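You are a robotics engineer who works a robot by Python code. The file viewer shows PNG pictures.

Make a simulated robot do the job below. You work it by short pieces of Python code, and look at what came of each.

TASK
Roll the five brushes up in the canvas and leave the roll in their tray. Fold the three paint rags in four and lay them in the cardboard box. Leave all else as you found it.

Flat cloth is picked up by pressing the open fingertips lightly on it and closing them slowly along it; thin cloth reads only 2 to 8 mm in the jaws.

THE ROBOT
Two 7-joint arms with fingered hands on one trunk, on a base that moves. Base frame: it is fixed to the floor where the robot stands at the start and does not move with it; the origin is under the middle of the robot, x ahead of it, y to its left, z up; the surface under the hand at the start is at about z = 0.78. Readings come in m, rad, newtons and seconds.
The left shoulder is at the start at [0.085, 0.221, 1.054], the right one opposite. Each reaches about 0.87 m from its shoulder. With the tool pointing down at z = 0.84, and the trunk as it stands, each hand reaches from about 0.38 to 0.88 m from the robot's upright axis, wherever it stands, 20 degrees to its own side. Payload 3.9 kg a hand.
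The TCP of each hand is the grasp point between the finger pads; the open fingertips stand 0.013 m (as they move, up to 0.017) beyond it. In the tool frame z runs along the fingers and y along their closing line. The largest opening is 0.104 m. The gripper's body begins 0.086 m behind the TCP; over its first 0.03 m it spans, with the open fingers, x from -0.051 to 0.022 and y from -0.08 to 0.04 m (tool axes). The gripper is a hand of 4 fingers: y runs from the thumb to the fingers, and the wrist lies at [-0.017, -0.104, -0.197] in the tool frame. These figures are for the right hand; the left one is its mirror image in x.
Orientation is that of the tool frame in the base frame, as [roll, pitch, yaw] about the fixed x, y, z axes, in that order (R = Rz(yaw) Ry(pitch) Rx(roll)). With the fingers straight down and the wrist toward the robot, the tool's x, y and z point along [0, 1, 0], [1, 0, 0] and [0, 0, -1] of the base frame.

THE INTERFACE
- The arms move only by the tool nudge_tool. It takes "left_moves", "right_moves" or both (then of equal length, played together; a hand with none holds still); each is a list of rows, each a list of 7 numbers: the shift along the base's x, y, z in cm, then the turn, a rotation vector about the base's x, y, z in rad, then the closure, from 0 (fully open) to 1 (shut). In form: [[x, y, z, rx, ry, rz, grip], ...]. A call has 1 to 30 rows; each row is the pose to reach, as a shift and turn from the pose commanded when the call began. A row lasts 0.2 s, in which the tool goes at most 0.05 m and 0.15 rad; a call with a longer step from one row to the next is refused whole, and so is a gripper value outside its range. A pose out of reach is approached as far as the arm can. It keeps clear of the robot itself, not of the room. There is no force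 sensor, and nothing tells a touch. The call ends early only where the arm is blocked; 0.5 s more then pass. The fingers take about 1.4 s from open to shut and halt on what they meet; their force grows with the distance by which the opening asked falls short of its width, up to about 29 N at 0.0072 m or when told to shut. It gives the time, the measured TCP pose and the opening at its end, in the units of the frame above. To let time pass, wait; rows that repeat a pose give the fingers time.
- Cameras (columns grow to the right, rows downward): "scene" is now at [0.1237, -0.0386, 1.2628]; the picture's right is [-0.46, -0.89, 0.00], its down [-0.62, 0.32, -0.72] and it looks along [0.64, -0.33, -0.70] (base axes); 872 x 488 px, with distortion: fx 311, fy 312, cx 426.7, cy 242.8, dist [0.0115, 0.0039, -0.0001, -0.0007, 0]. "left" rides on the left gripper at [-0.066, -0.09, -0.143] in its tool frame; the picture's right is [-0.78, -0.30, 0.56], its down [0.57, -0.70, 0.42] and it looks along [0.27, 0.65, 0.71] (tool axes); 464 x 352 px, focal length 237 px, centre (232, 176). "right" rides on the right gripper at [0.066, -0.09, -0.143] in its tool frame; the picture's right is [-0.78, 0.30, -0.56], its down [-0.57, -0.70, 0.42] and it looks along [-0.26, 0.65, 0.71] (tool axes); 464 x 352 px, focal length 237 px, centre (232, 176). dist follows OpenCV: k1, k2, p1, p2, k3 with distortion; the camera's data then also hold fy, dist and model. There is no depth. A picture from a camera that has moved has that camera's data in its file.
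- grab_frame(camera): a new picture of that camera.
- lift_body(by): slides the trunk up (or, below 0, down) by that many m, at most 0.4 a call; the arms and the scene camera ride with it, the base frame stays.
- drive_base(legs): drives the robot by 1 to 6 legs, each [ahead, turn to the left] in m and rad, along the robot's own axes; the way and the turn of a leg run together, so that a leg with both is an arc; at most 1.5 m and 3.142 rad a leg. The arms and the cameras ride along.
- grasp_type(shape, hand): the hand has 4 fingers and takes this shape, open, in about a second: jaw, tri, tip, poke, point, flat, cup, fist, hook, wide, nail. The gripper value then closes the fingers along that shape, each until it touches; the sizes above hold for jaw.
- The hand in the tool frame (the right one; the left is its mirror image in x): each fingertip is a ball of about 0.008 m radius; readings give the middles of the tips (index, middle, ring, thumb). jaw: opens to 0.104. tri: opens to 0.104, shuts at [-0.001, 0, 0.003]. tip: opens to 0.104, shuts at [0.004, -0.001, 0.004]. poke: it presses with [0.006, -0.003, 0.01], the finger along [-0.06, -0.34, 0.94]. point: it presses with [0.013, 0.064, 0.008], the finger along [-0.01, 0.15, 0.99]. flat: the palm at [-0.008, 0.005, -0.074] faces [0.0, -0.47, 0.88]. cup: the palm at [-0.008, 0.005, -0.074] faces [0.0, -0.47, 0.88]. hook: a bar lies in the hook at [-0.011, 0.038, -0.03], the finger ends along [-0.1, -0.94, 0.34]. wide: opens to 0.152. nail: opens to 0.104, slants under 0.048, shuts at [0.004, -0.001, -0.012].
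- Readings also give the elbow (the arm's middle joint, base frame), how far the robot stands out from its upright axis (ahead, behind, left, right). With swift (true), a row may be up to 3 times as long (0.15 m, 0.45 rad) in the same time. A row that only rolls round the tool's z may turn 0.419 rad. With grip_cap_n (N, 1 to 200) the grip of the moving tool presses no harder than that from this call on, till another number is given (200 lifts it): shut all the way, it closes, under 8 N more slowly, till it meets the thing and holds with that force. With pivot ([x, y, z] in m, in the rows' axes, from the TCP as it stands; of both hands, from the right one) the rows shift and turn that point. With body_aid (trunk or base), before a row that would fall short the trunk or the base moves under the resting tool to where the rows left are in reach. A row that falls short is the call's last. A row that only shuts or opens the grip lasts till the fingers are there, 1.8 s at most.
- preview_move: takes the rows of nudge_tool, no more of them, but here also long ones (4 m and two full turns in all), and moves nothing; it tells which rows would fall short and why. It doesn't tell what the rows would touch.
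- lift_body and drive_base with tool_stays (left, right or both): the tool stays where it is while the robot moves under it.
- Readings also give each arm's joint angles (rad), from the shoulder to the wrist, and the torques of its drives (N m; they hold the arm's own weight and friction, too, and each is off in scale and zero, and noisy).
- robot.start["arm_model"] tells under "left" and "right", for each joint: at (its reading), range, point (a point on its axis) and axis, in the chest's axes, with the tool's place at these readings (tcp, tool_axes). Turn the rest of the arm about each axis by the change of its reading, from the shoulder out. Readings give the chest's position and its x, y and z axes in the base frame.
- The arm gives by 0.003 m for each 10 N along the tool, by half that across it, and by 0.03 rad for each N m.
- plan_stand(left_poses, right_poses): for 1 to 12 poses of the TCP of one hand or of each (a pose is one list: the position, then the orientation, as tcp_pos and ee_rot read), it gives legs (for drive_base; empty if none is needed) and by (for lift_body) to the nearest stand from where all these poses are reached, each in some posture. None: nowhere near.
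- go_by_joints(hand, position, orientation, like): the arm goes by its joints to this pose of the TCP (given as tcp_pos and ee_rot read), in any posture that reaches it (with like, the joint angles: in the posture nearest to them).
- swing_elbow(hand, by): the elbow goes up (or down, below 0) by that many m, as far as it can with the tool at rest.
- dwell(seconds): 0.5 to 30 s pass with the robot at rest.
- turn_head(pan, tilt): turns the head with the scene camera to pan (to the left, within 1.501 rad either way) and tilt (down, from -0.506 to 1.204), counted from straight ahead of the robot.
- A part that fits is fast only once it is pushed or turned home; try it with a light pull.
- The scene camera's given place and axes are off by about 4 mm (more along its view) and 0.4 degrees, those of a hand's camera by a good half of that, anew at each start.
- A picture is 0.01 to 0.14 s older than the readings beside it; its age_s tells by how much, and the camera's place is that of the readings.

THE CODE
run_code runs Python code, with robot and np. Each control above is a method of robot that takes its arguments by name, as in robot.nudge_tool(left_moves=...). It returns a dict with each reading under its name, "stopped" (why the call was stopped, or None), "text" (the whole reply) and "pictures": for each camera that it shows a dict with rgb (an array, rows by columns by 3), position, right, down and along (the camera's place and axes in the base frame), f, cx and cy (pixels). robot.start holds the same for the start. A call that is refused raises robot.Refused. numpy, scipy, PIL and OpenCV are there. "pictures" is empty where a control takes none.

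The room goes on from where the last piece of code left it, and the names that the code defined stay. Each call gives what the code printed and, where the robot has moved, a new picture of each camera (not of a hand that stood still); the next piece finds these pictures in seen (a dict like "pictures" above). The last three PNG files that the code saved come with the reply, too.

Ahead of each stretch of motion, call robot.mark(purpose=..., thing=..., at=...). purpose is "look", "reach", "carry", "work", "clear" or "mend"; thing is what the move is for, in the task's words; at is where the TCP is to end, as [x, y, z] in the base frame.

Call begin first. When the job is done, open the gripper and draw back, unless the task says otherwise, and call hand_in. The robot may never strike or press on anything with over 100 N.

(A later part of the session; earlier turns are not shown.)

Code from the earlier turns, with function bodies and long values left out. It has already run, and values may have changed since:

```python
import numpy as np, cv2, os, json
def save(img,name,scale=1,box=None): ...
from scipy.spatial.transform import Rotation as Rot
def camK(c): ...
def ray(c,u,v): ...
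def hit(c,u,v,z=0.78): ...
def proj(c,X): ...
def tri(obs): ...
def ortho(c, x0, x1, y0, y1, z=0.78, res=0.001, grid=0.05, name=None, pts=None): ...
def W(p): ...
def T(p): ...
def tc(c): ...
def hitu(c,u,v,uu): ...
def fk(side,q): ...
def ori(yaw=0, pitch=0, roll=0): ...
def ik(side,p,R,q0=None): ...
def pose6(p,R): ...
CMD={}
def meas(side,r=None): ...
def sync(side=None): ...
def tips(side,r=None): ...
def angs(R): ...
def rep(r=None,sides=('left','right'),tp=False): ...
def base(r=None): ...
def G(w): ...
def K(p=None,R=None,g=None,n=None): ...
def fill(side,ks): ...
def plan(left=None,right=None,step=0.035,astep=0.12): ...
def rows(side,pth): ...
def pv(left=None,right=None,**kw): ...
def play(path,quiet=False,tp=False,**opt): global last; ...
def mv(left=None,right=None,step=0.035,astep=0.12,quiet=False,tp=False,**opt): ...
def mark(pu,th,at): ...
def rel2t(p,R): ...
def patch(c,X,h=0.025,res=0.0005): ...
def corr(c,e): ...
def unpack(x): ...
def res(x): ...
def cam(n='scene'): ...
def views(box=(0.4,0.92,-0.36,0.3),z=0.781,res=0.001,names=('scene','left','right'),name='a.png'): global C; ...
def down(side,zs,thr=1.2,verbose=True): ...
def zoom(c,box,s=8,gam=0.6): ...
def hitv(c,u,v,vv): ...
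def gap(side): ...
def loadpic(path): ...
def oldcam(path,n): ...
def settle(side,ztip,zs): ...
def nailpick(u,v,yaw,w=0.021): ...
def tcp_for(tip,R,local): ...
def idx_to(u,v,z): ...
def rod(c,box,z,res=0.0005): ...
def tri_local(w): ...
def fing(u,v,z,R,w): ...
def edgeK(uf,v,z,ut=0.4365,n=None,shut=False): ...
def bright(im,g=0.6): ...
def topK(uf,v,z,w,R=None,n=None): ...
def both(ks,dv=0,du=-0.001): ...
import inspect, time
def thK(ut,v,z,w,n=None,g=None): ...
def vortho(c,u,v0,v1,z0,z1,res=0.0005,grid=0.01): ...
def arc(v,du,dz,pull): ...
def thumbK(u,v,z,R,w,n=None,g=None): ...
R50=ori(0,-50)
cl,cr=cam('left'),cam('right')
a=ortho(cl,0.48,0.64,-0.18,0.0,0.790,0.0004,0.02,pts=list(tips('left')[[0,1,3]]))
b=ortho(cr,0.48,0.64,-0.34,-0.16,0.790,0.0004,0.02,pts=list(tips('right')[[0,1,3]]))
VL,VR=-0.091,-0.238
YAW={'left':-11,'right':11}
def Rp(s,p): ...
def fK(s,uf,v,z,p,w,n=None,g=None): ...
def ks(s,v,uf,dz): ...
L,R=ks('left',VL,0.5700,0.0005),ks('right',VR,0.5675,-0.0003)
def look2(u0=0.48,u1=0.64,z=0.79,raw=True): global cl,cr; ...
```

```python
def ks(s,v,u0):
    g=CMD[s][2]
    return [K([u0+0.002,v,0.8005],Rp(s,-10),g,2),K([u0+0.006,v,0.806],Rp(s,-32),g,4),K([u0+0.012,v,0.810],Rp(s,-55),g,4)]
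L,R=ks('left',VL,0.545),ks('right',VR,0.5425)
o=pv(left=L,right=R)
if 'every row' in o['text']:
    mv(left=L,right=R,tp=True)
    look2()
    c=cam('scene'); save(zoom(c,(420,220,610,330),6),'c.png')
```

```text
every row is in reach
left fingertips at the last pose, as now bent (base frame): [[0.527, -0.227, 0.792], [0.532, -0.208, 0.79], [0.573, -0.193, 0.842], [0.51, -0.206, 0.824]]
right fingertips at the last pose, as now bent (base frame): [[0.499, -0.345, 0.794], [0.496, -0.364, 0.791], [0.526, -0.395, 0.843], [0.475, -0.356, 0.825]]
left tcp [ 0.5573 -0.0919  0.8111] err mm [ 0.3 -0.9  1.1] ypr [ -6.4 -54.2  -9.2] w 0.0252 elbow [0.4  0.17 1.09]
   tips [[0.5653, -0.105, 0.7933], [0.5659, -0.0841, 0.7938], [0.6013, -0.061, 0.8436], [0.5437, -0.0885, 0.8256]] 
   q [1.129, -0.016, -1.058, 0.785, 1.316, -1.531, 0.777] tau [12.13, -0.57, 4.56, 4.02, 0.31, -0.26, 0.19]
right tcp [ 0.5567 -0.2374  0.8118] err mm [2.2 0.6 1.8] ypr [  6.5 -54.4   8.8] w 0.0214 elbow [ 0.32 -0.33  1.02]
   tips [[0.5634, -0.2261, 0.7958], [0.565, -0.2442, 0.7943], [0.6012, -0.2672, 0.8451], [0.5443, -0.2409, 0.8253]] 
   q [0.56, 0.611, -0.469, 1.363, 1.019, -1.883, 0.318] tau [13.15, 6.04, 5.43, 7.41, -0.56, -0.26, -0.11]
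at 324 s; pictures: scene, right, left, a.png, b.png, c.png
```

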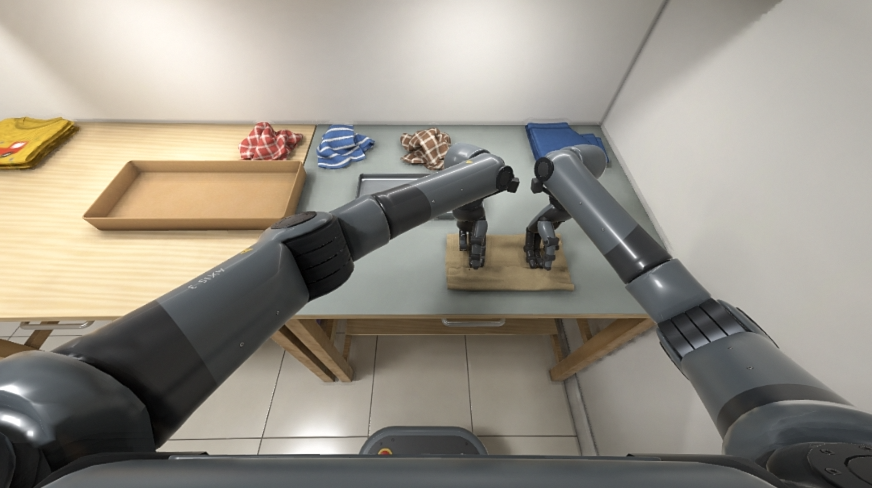

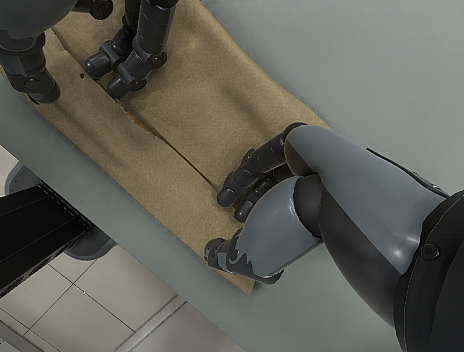

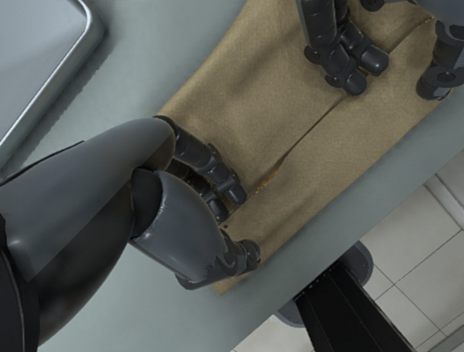

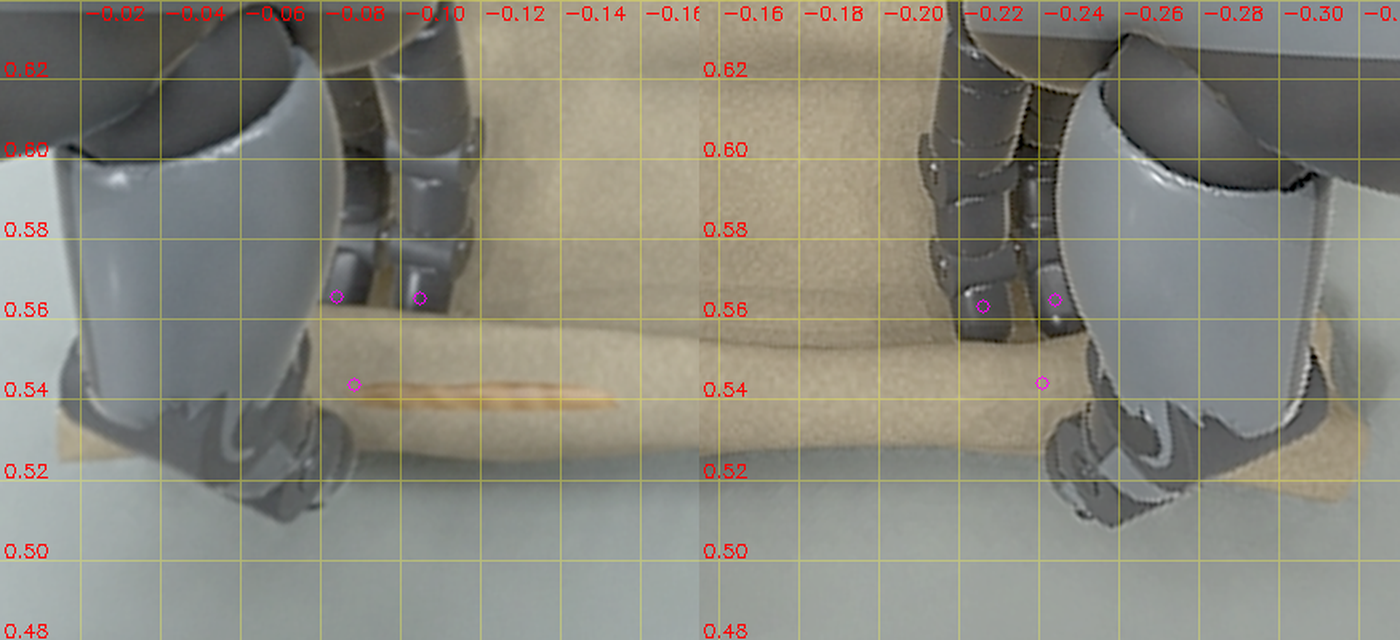

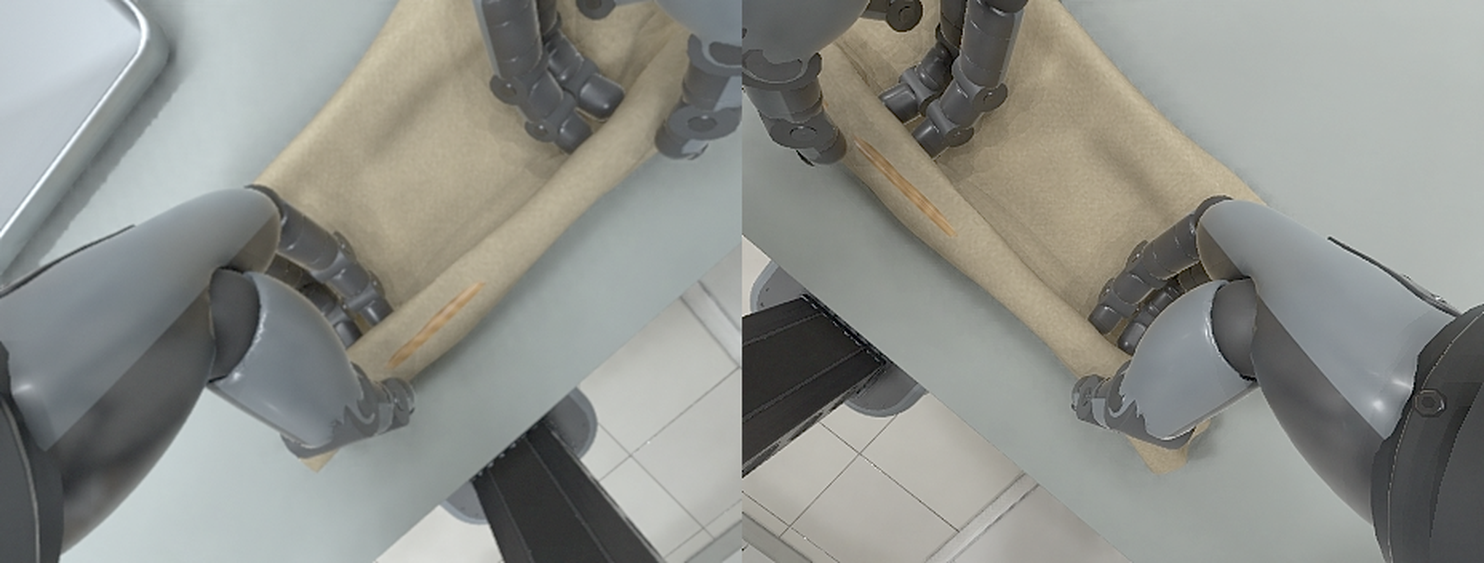

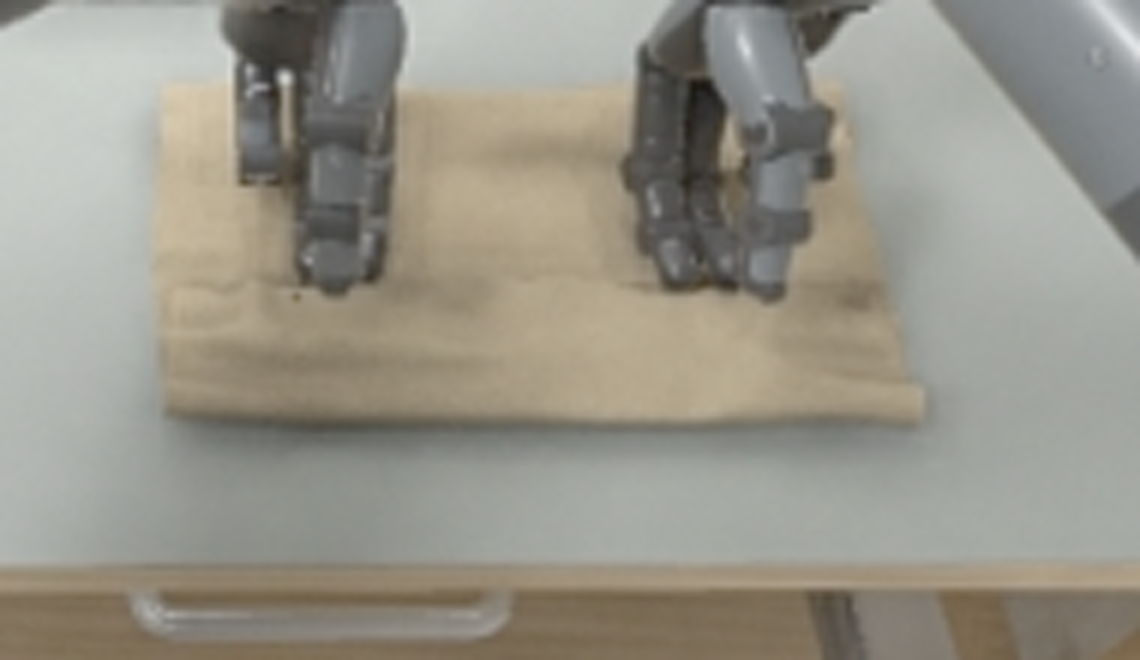

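```python
look2(0.47,0.63)
c=cam('scene'); ortho(c,0.45,0.72,-0.36,0.02,0.79,0.0004,0.02,'c.png')
```

```text
at 324 s; pictures: a.png, b.png, c.png
```

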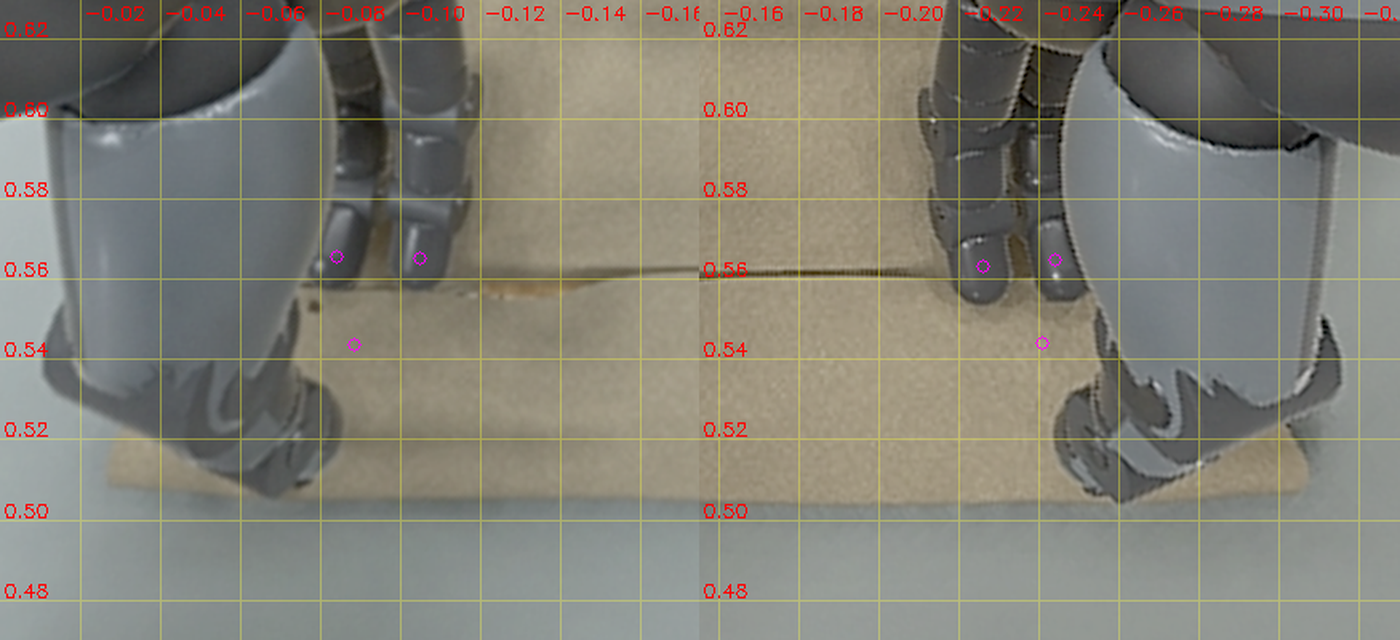

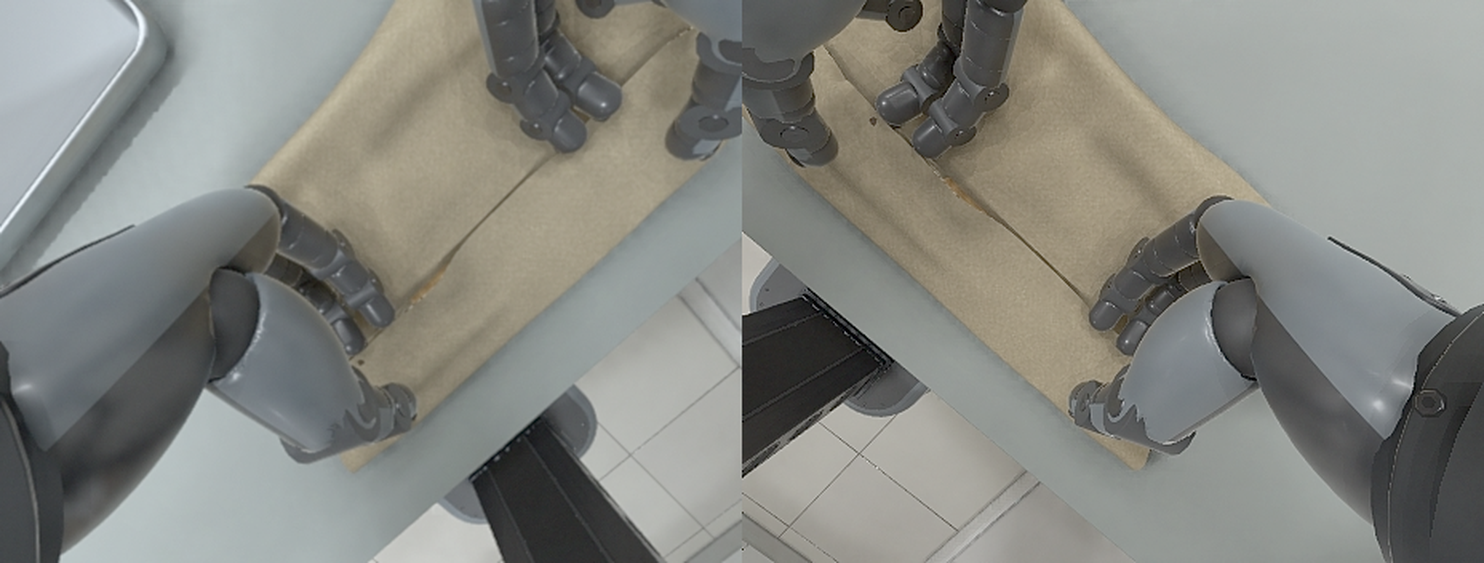

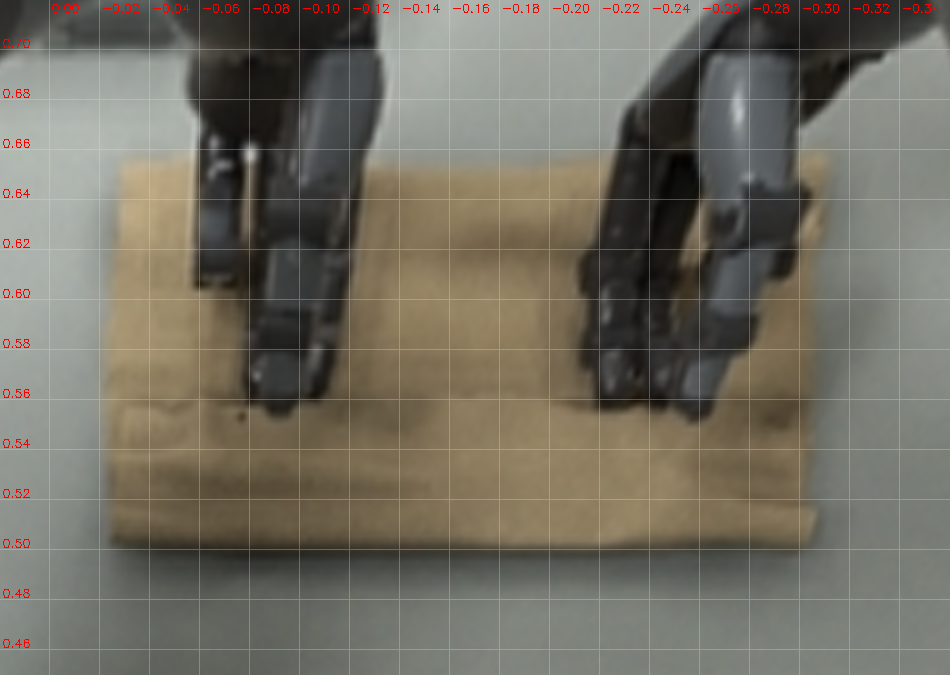

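```python
mark('mend','canvas',[0.545,VR,0.82])
def ks(s,v,dz):
    w=0.03
    return [fK(s,0.572,v,0.812,-50,w,2),fK(s,0.53,v,0.815,-45,w,2),fK(s,0.513,v,0.809,-45,w,2),fK(s,0.513,v,0.8025+dz,-45,w,2),K(n=1),fK(s,0.548,v,0.8025+dz,-45,w,8)]
L,R=ks('left',VL,0.0003),ks('right',VR,-0.0005)
mv(left=L,right=R,tp=True)
look2(0.47,0.63)
```

```text
left tcp [ 0.5366 -0.0917  0.8213] err mm [ 1.7 -0.7 -0.3] ypr [ -7.8 -44.   -7.7] w 0.0311 elbow [0.4  0.23 1.06]
   tips [[0.5482, -0.105, 0.805], [0.5515, -0.0848, 0.8031], [0.5737, -0.0605, 0.8608], [0.5177, -0.0874, 0.8361]] 
   q [0.998, 0.175, -1.107, 1.286, 1.134, -1.513, 1.033] tau [12.46, 0.35, 6.69, 3.9, -0.44, 0.25, 0.23]
right tcp [ 0.5381 -0.2371  0.8235] err mm [3.2 0.9 2.7] ypr [  7.5 -44.2   7.4] w 0.0295 elbow [ 0.27 -0.38  1.02]
   tips [[0.5501, -0.2237, 0.806], [0.5527, -0.2434, 0.8033], [0.5744, -0.2683, 0.8629], [0.5203, -0.2418, 0.8377]] 
   q [0.408, 0.777, -0.476, 1.696, 1.051, -1.745, 0.431] tau [12.17, 5.56, 6.8, 7.55, -0.55, 0.2, -0.15]
at 328 s; pictures: scene, right, left, a.png, b.png
```

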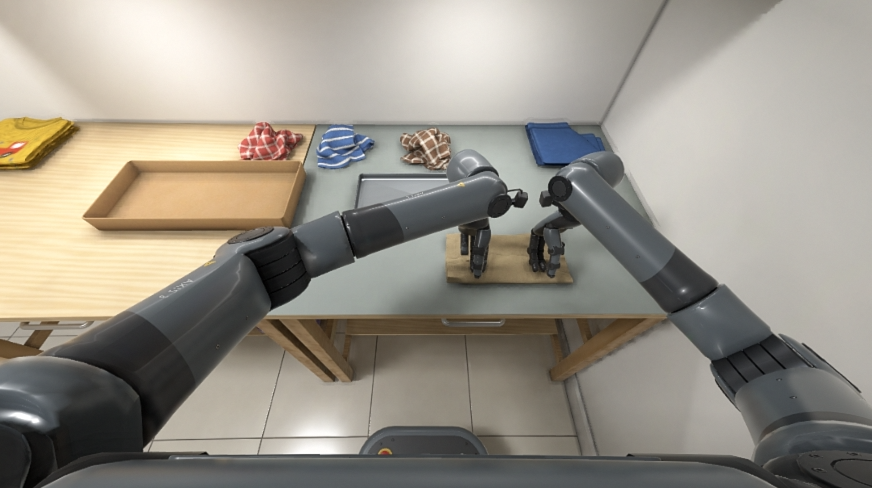

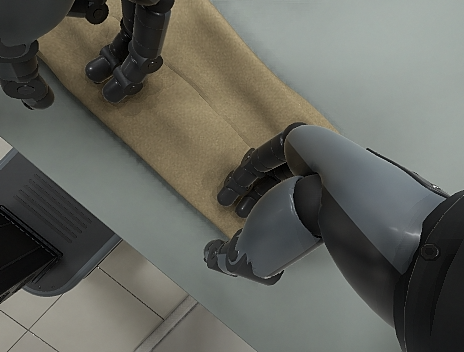

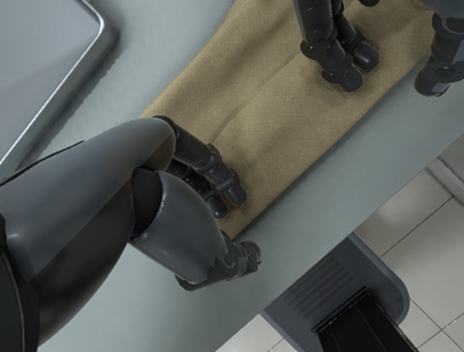

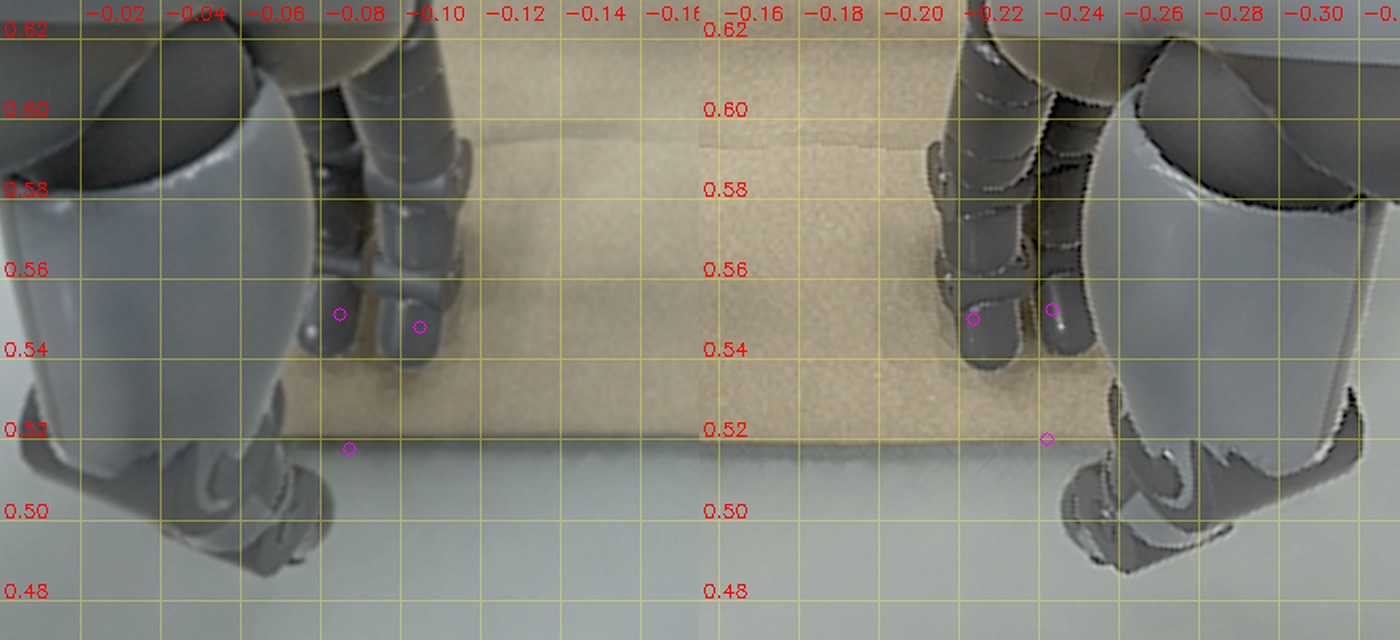

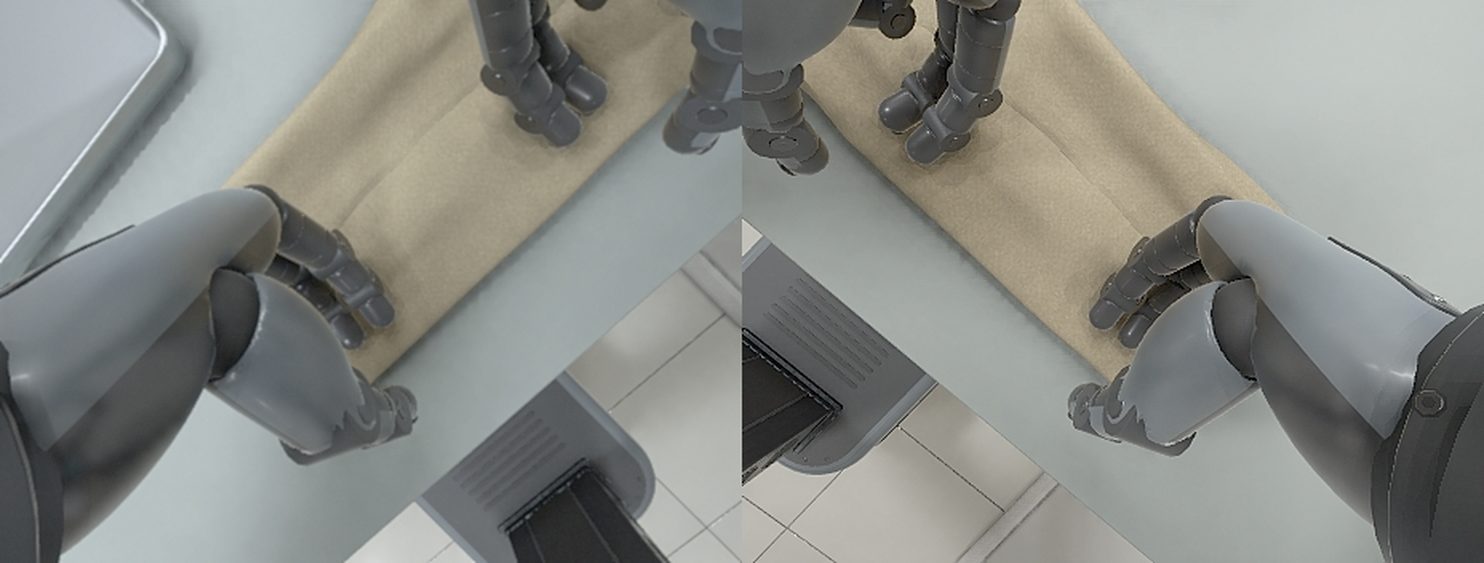

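```python
rep(tp=True)
look2(0.49,0.67,0.786)
c=cam('scene'); ortho(c,0.45,0.72,-0.36,0.02,0.786,0.0004,0.02,'c.png')
```

```text
left tcp [ 0.5366 -0.0917  0.8213] err mm [ 1.7 -0.7 -0.3] ypr [ -7.8 -44.   -7.7] w 0.0311 elbow [0.4  0.23 1.06]
   tips [[0.5482, -0.105, 0.805], [0.5515, -0.0848, 0.8031], [0.5737, -0.0605, 0.8608], [0.5177, -0.0874, 0.8361]] 
   q [0.998, 0.175, -1.107, 1.286, 1.134, -1.513, 1.033] tau [12.46, 0.35, 6.69, 3.9, -0.44, 0.25, 0.23]
right tcp [ 0.5381 -0.2371  0.8235] err mm [3.2 0.9 2.7] ypr [  7.5 -44.2   7.4] w 0.0295 elbow [ 0.27 -0.38  1.02]
   tips [[0.5501, -0.2237, 0.806], [0.5527, -0.2434, 0.8033], [0.5744, -0.2683, 0.8629], [0.5203, -0.2418, 0.8377]] 
   q [0.408, 0.777, -0.476, 1.696, 1.051, -1.745, 0.431] tau [12.17, 5.56, 6.8, 7.55, -0.55, 0.2, -0.15]
at 330 s; pictures: a.png, b.png, c.png
```

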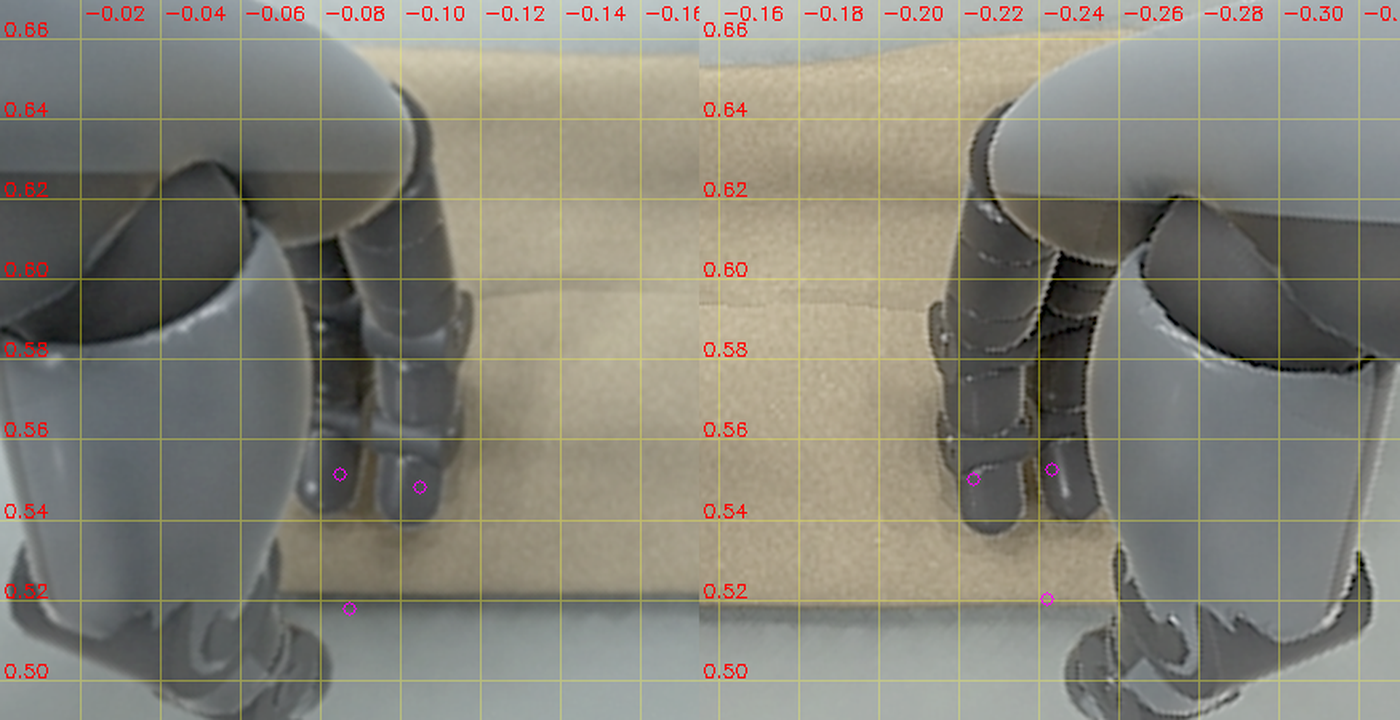

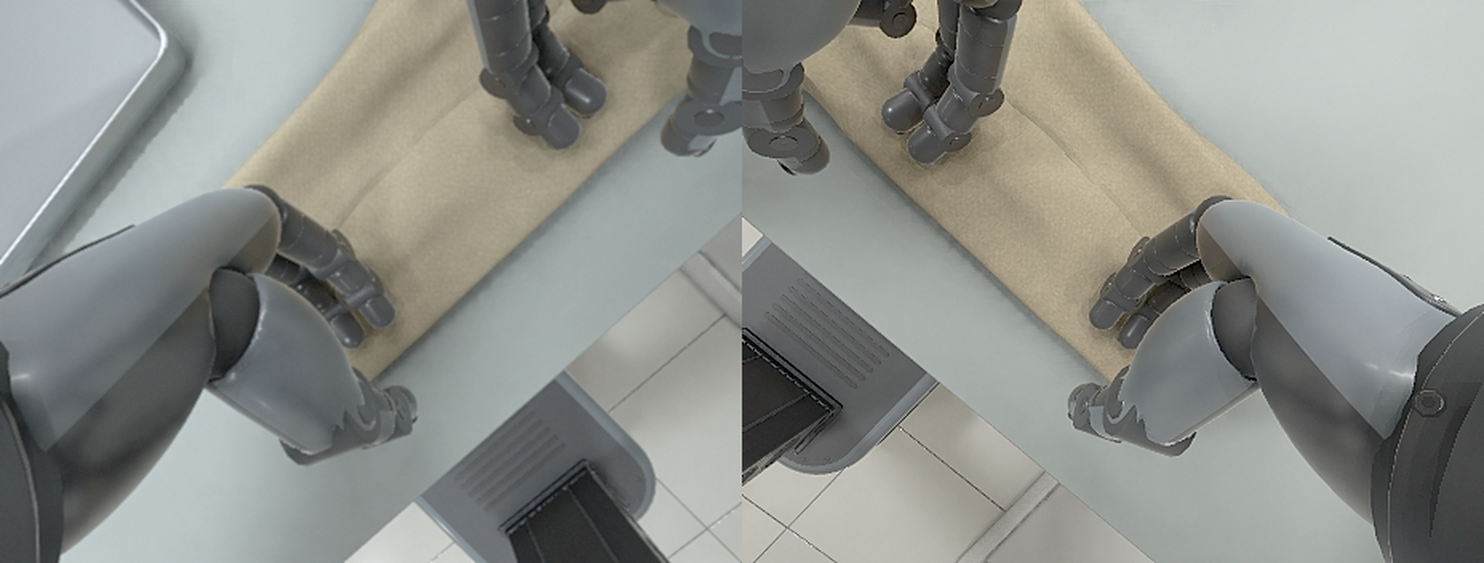

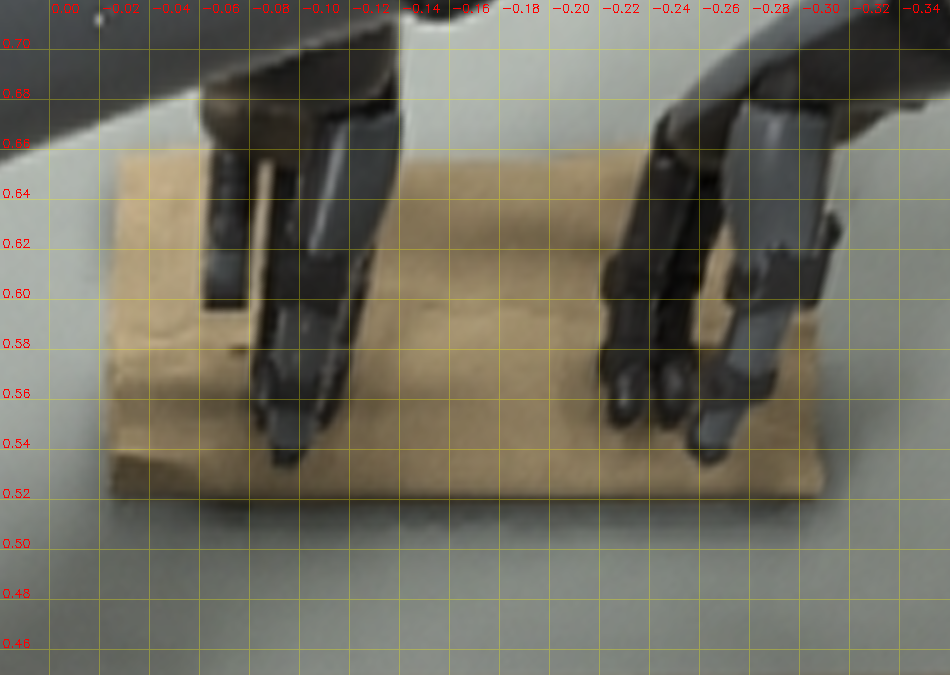

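```python
def TF(s,v,Tm,F,n=None,dz=0.0,du=0.0):
    Tm=np.array(Tm)+[du,dz];F=np.array(F)+[du,dz];d=F-Tm
    p=np.degrees(np.arctan2(d[1],d[0]));w=np.linalg.norm(d)/np.cos(np.radians(YAW[s]))-0.016
    R_=Rp(s,p);m=(Tm+F)/2
    q=np.array([m[0],v,m[1]])-R_@np.array([0,0,0.0035]);q[1]=v
    return K(q,R_,G(w),n)
def ks(s,v,dz,du):
    f=lambda a,b,n: TF(s,v,a,b,n,dz,du)
    return [fK(s,0.552,v,0.814,-43,0.033,2),f((0.507,0.815),(0.596,0.815),6),f((0.508,0.7905),(0.595,0.7905),4),
            f((0.512,0.7905),(0.574,0.7905),6),f((0.525,0.7915),(0.571,0.7905),4),
            f((0.531,0.806),(0.572,0.791),3),f((0.546,0.809),(0.600,0.793),3),f((0.558,0.807),(0.620,0.798),3)]
L,R=ks('left',VL,0.0004,0.0),ks('right',VR,-0.0006,-0.002)
o=pv(left=L,right=R)
if 'every row' in o['text']:
    mark('work','canvas',R[-1]['p'])
    mv(left=L[:3],right=R[:3],tp=True)
    look2(0.49,0.67,0.786)
```

```text
every row is in reach
left fingertips at the last pose, as now bent (base frame): [[0.564, -0.236, 0.798], [0.573, -0.218, 0.797], [0.565, -0.191, 0.859], [0.527, -0.209, 0.807]]
right fingertips at the last pose, as now bent (base frame): [[0.539, -0.353, 0.797], [0.538, -0.373, 0.797], [0.518, -0.393, 0.859], [0.492, -0.361, 0.807]]
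left tcp [ 0.5517 -0.0922  0.7954] err mm [ 0.2 -1.2  1. ] ypr [-10.9  -0.3  -0.1] w 0.0717 elbow [0.38 0.28 1.04]
   tips [[0.5923, -0.1114, 0.7913], [0.5964, -0.0901, 0.7907], [0.5508, -0.0609, 0.8496], [0.5075, -0.0837, 0.7921]] 
   q [0.89, 0.34, -1.471, 1.674, 0.248, -1.3, 1.518] tau [11.12, 0.03, 9.09, 4.48, -1.33, 0.04, 0.3]
right tcp [ 0.5499 -0.2382  0.7941] err mm [ 0.4 -0.2  0.7] ypr [11.   0.2  0.1] w 0.0742 elbow [ 0.12 -0.4   1.  ]
   tips [[0.591, -0.2185, 0.7908], [0.5954, -0.2402, 0.79], [0.5481, -0.2695, 0.8476], [0.5059, -0.2466, 0.7909]] 
   q [-0.129, 0.806, -0.393, 2.086, 0.38, -0.979, 0.485] tau [7.83, 5.01, 6.52, 9.33, -1.15, 0.64, -0.17]
at 333 s; pictures: scene, right, left, a.png, b.png
```

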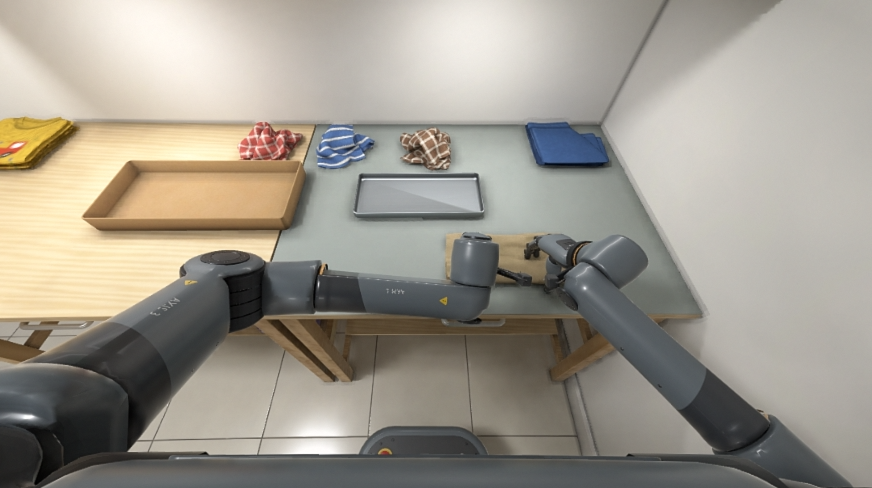

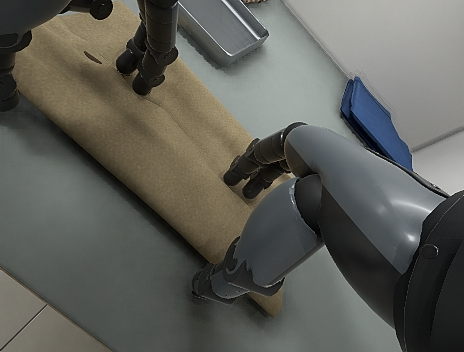

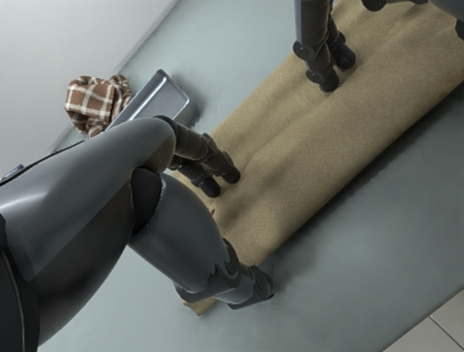

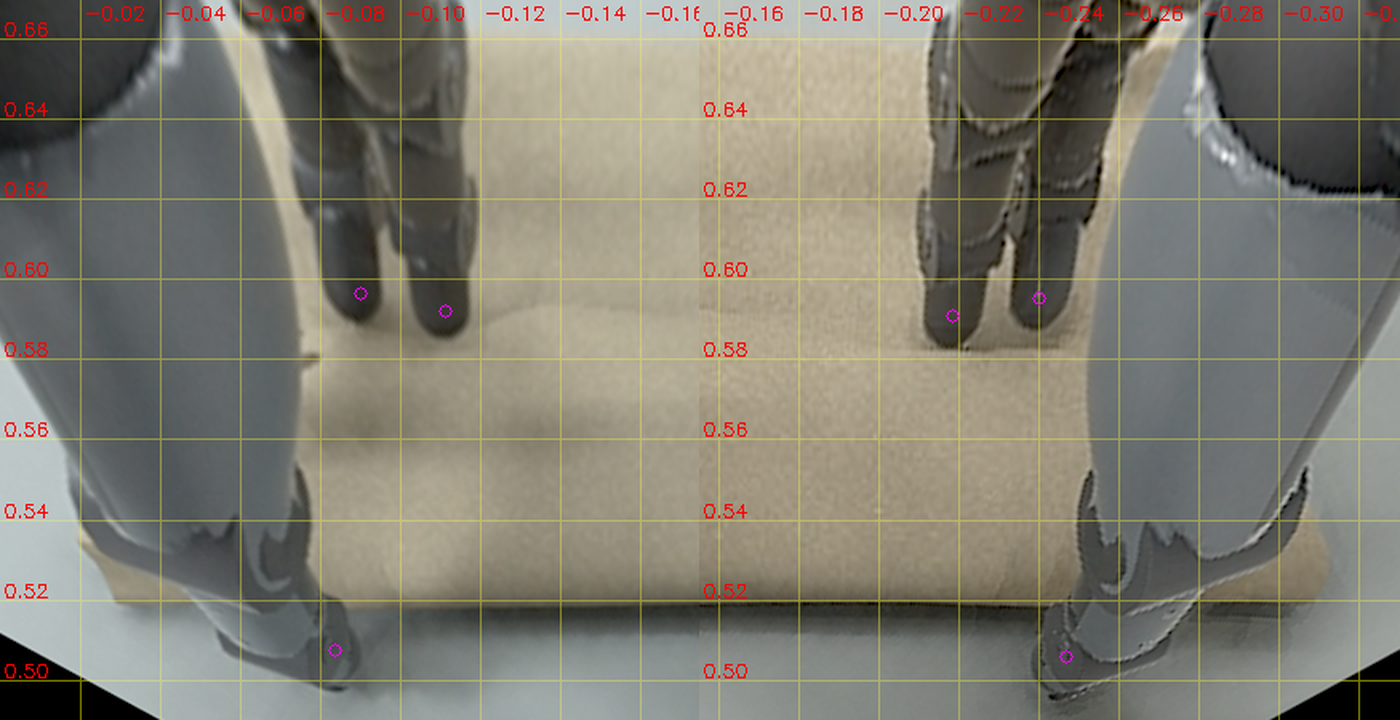

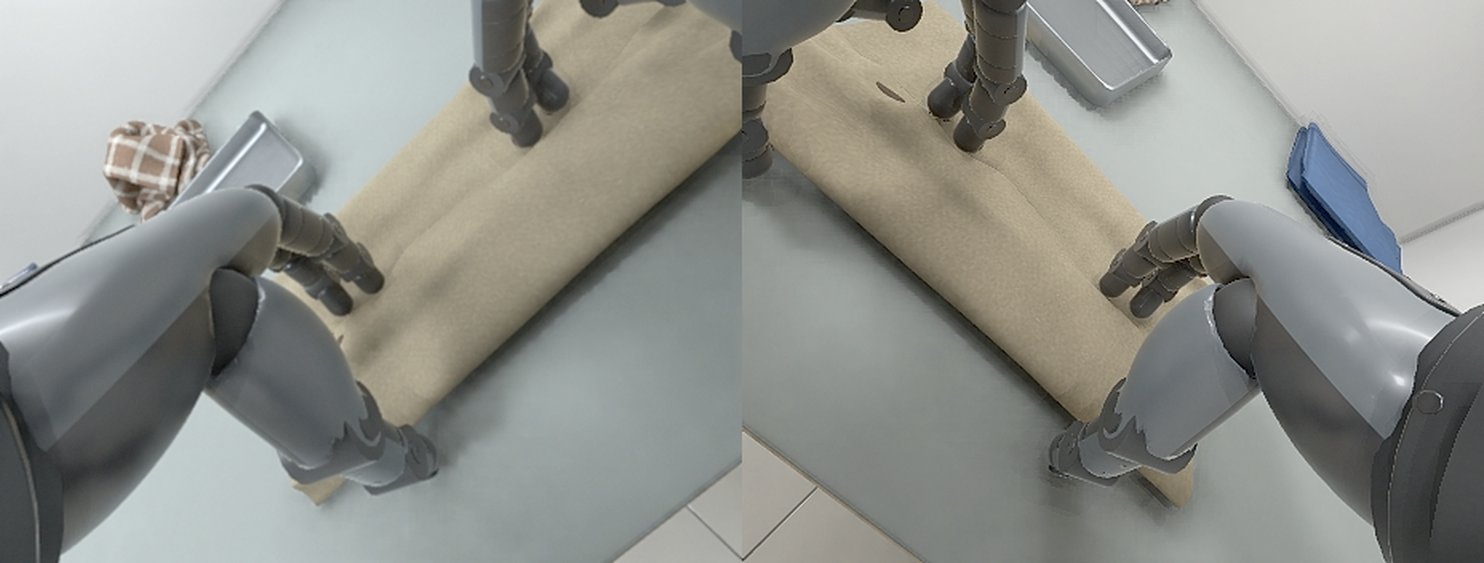

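```python
mv(left=L[3:],right=R[3:],tp=True)
time.sleep(0.5)
look2(0.49,0.67,0.79)
c=cam('scene'); save(zoom(c,(420,220,610,330),6),'c.png')
```

```text
left tcp [ 0.5893 -0.0905  0.8056] err mm [-0.2  0.5 -0.8] ypr [-10.9  -7.9  -1.5] w 0.0467 elbow [0.39 0.27 1.05]
   tips [[0.617, -0.107, 0.7977], [0.6204, -0.0854, 0.7968], [0.5957, -0.0593, 0.8595], [0.5582, -0.0846, 0.8072]] 
   q [0.955, 0.311, -1.36, 1.548, 0.494, -1.26, 1.354] tau [12.72, 0.4, 8.92, 3.98, -1.02, 0.33, 0.22]
right tcp [ 0.5898 -0.2377  0.806 ] err mm [2.3 0.3 0.6] ypr [10.9 -7.9  1.5] w 0.0478 elbow [ 0.19 -0.4   1.  ]
   tips [[0.6186, -0.2216, 0.7982], [0.6227, -0.2422, 0.7974], [0.5956, -0.2689, 0.8593], [0.558, -0.2434, 0.8078]] 
   q [0.11, 0.81, -0.424, 1.948, 0.592, -1.159, 0.443] tau [10.27, 5.65, 7.61, 9.02, -1.24, 0.63, -0.1]
at 337 s; pictures: scene, right, left, a.png, b.png, c.png
```

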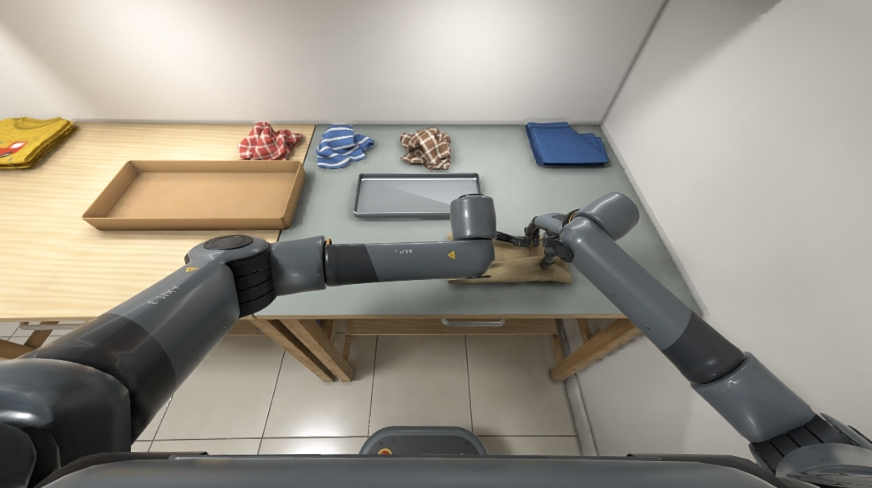

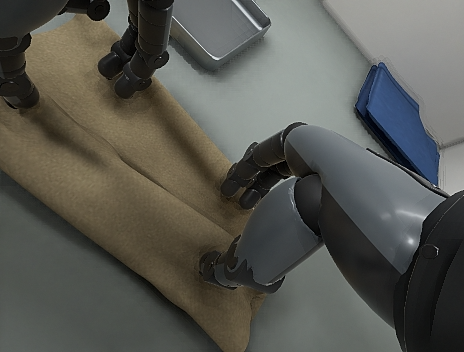

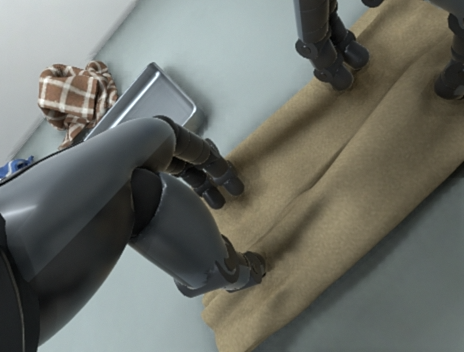

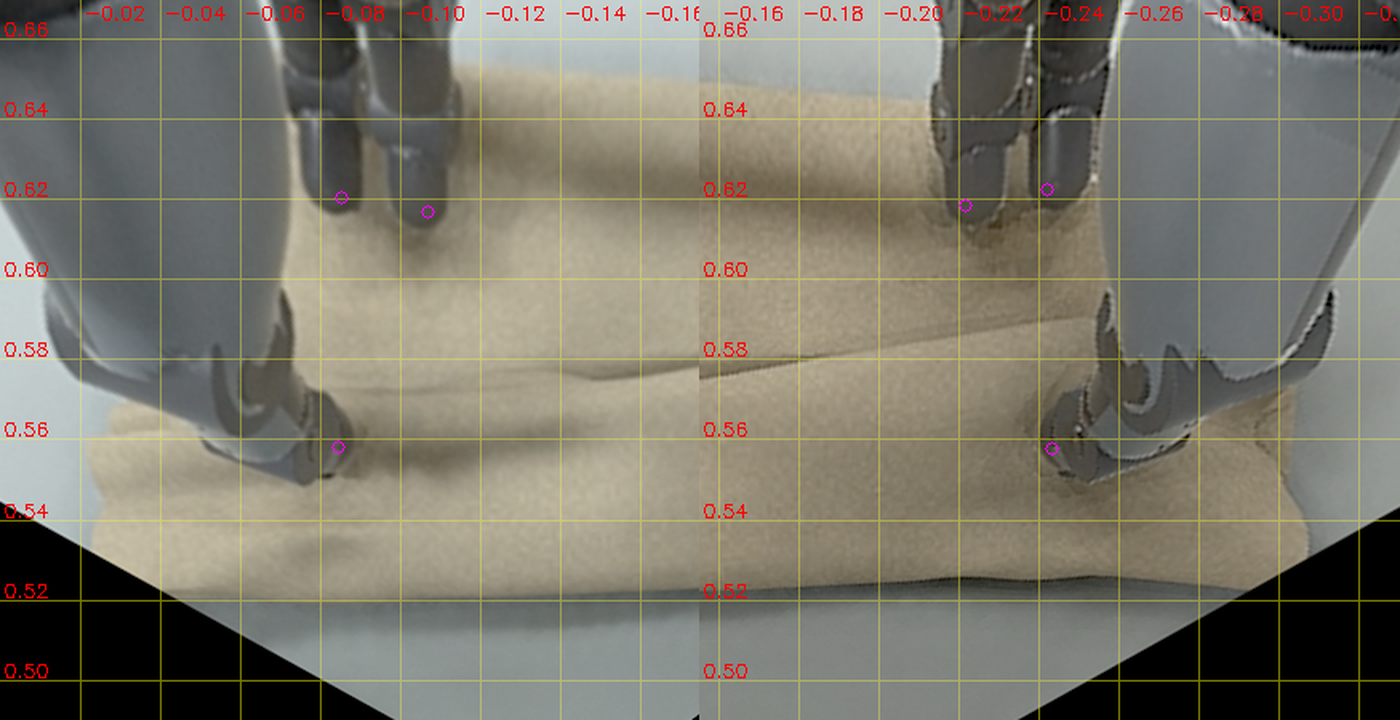

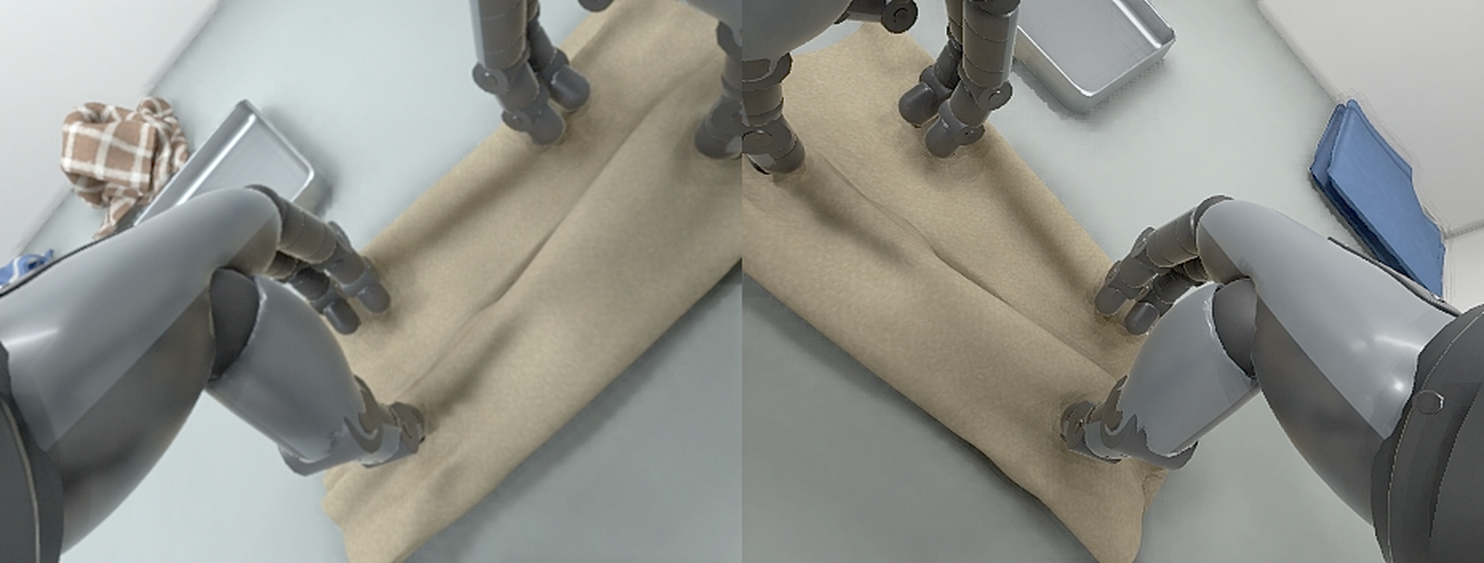

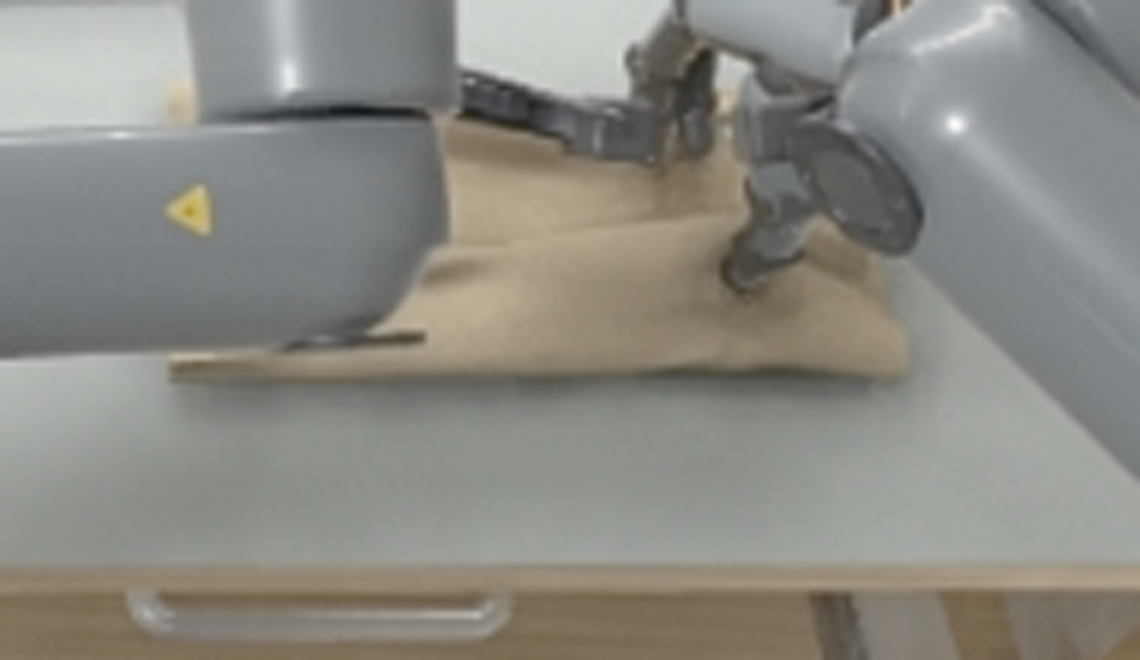

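```python
def ks(s,v):
    return [TF(s,v,(0.555,0.822),(0.612,0.812),2),fK(s,0.565,v,0.818,-30,0.034,3),fK(s,0.528,v,0.815,-45,0.03,3)]
L,R=ks('left',VL),ks('right',VR)
mv(left=L,right=R,tp=True)
look2(0.49,0.67,0.79)
c=cam('scene'); ortho(c,0.45,0.72,-0.36,0.02,0.79,0.0004,0.02,'c.png')
```

```text
left tcp [ 0.5137 -0.0922  0.8335] err mm [-1.2 -1.2 -0.3] ypr [ -7.8 -44.4  -7.9] w 0.0296 elbow [0.4  0.24 1.06]
   tips [[0.5258, -0.1056, 0.8168], [0.5289, -0.0852, 0.8136], [0.5516, -0.0607, 0.8734], [0.4978, -0.0882, 0.8466]] 
   q [0.986, 0.227, -1.121, 1.419, 1.154, -1.534, 1.112] tau [14.34, 0.07, 8.32, 4.25, -0.6, 0.19, 0.2]
right tcp [ 0.5164 -0.238   0.8332] err mm [ 1.5 -0.  -0.6] ypr [  7.7 -44.3   7.9] w 0.0312 elbow [ 0.25 -0.39  1.02]
   tips [[0.5282, -0.2253, 0.8158], [0.5314, -0.2439, 0.8124], [0.5528, -0.2695, 0.8723], [0.4984, -0.2429, 0.8486]] 
   q [0.347, 0.815, -0.438, 1.808, 1.077, -1.77, 0.468] tau [13.4, 6.12, 7.63, 7.52, -0.75, 0.14, -0.21]
at 339 s; pictures: scene, right, left, a.png, b.png, c.png
```

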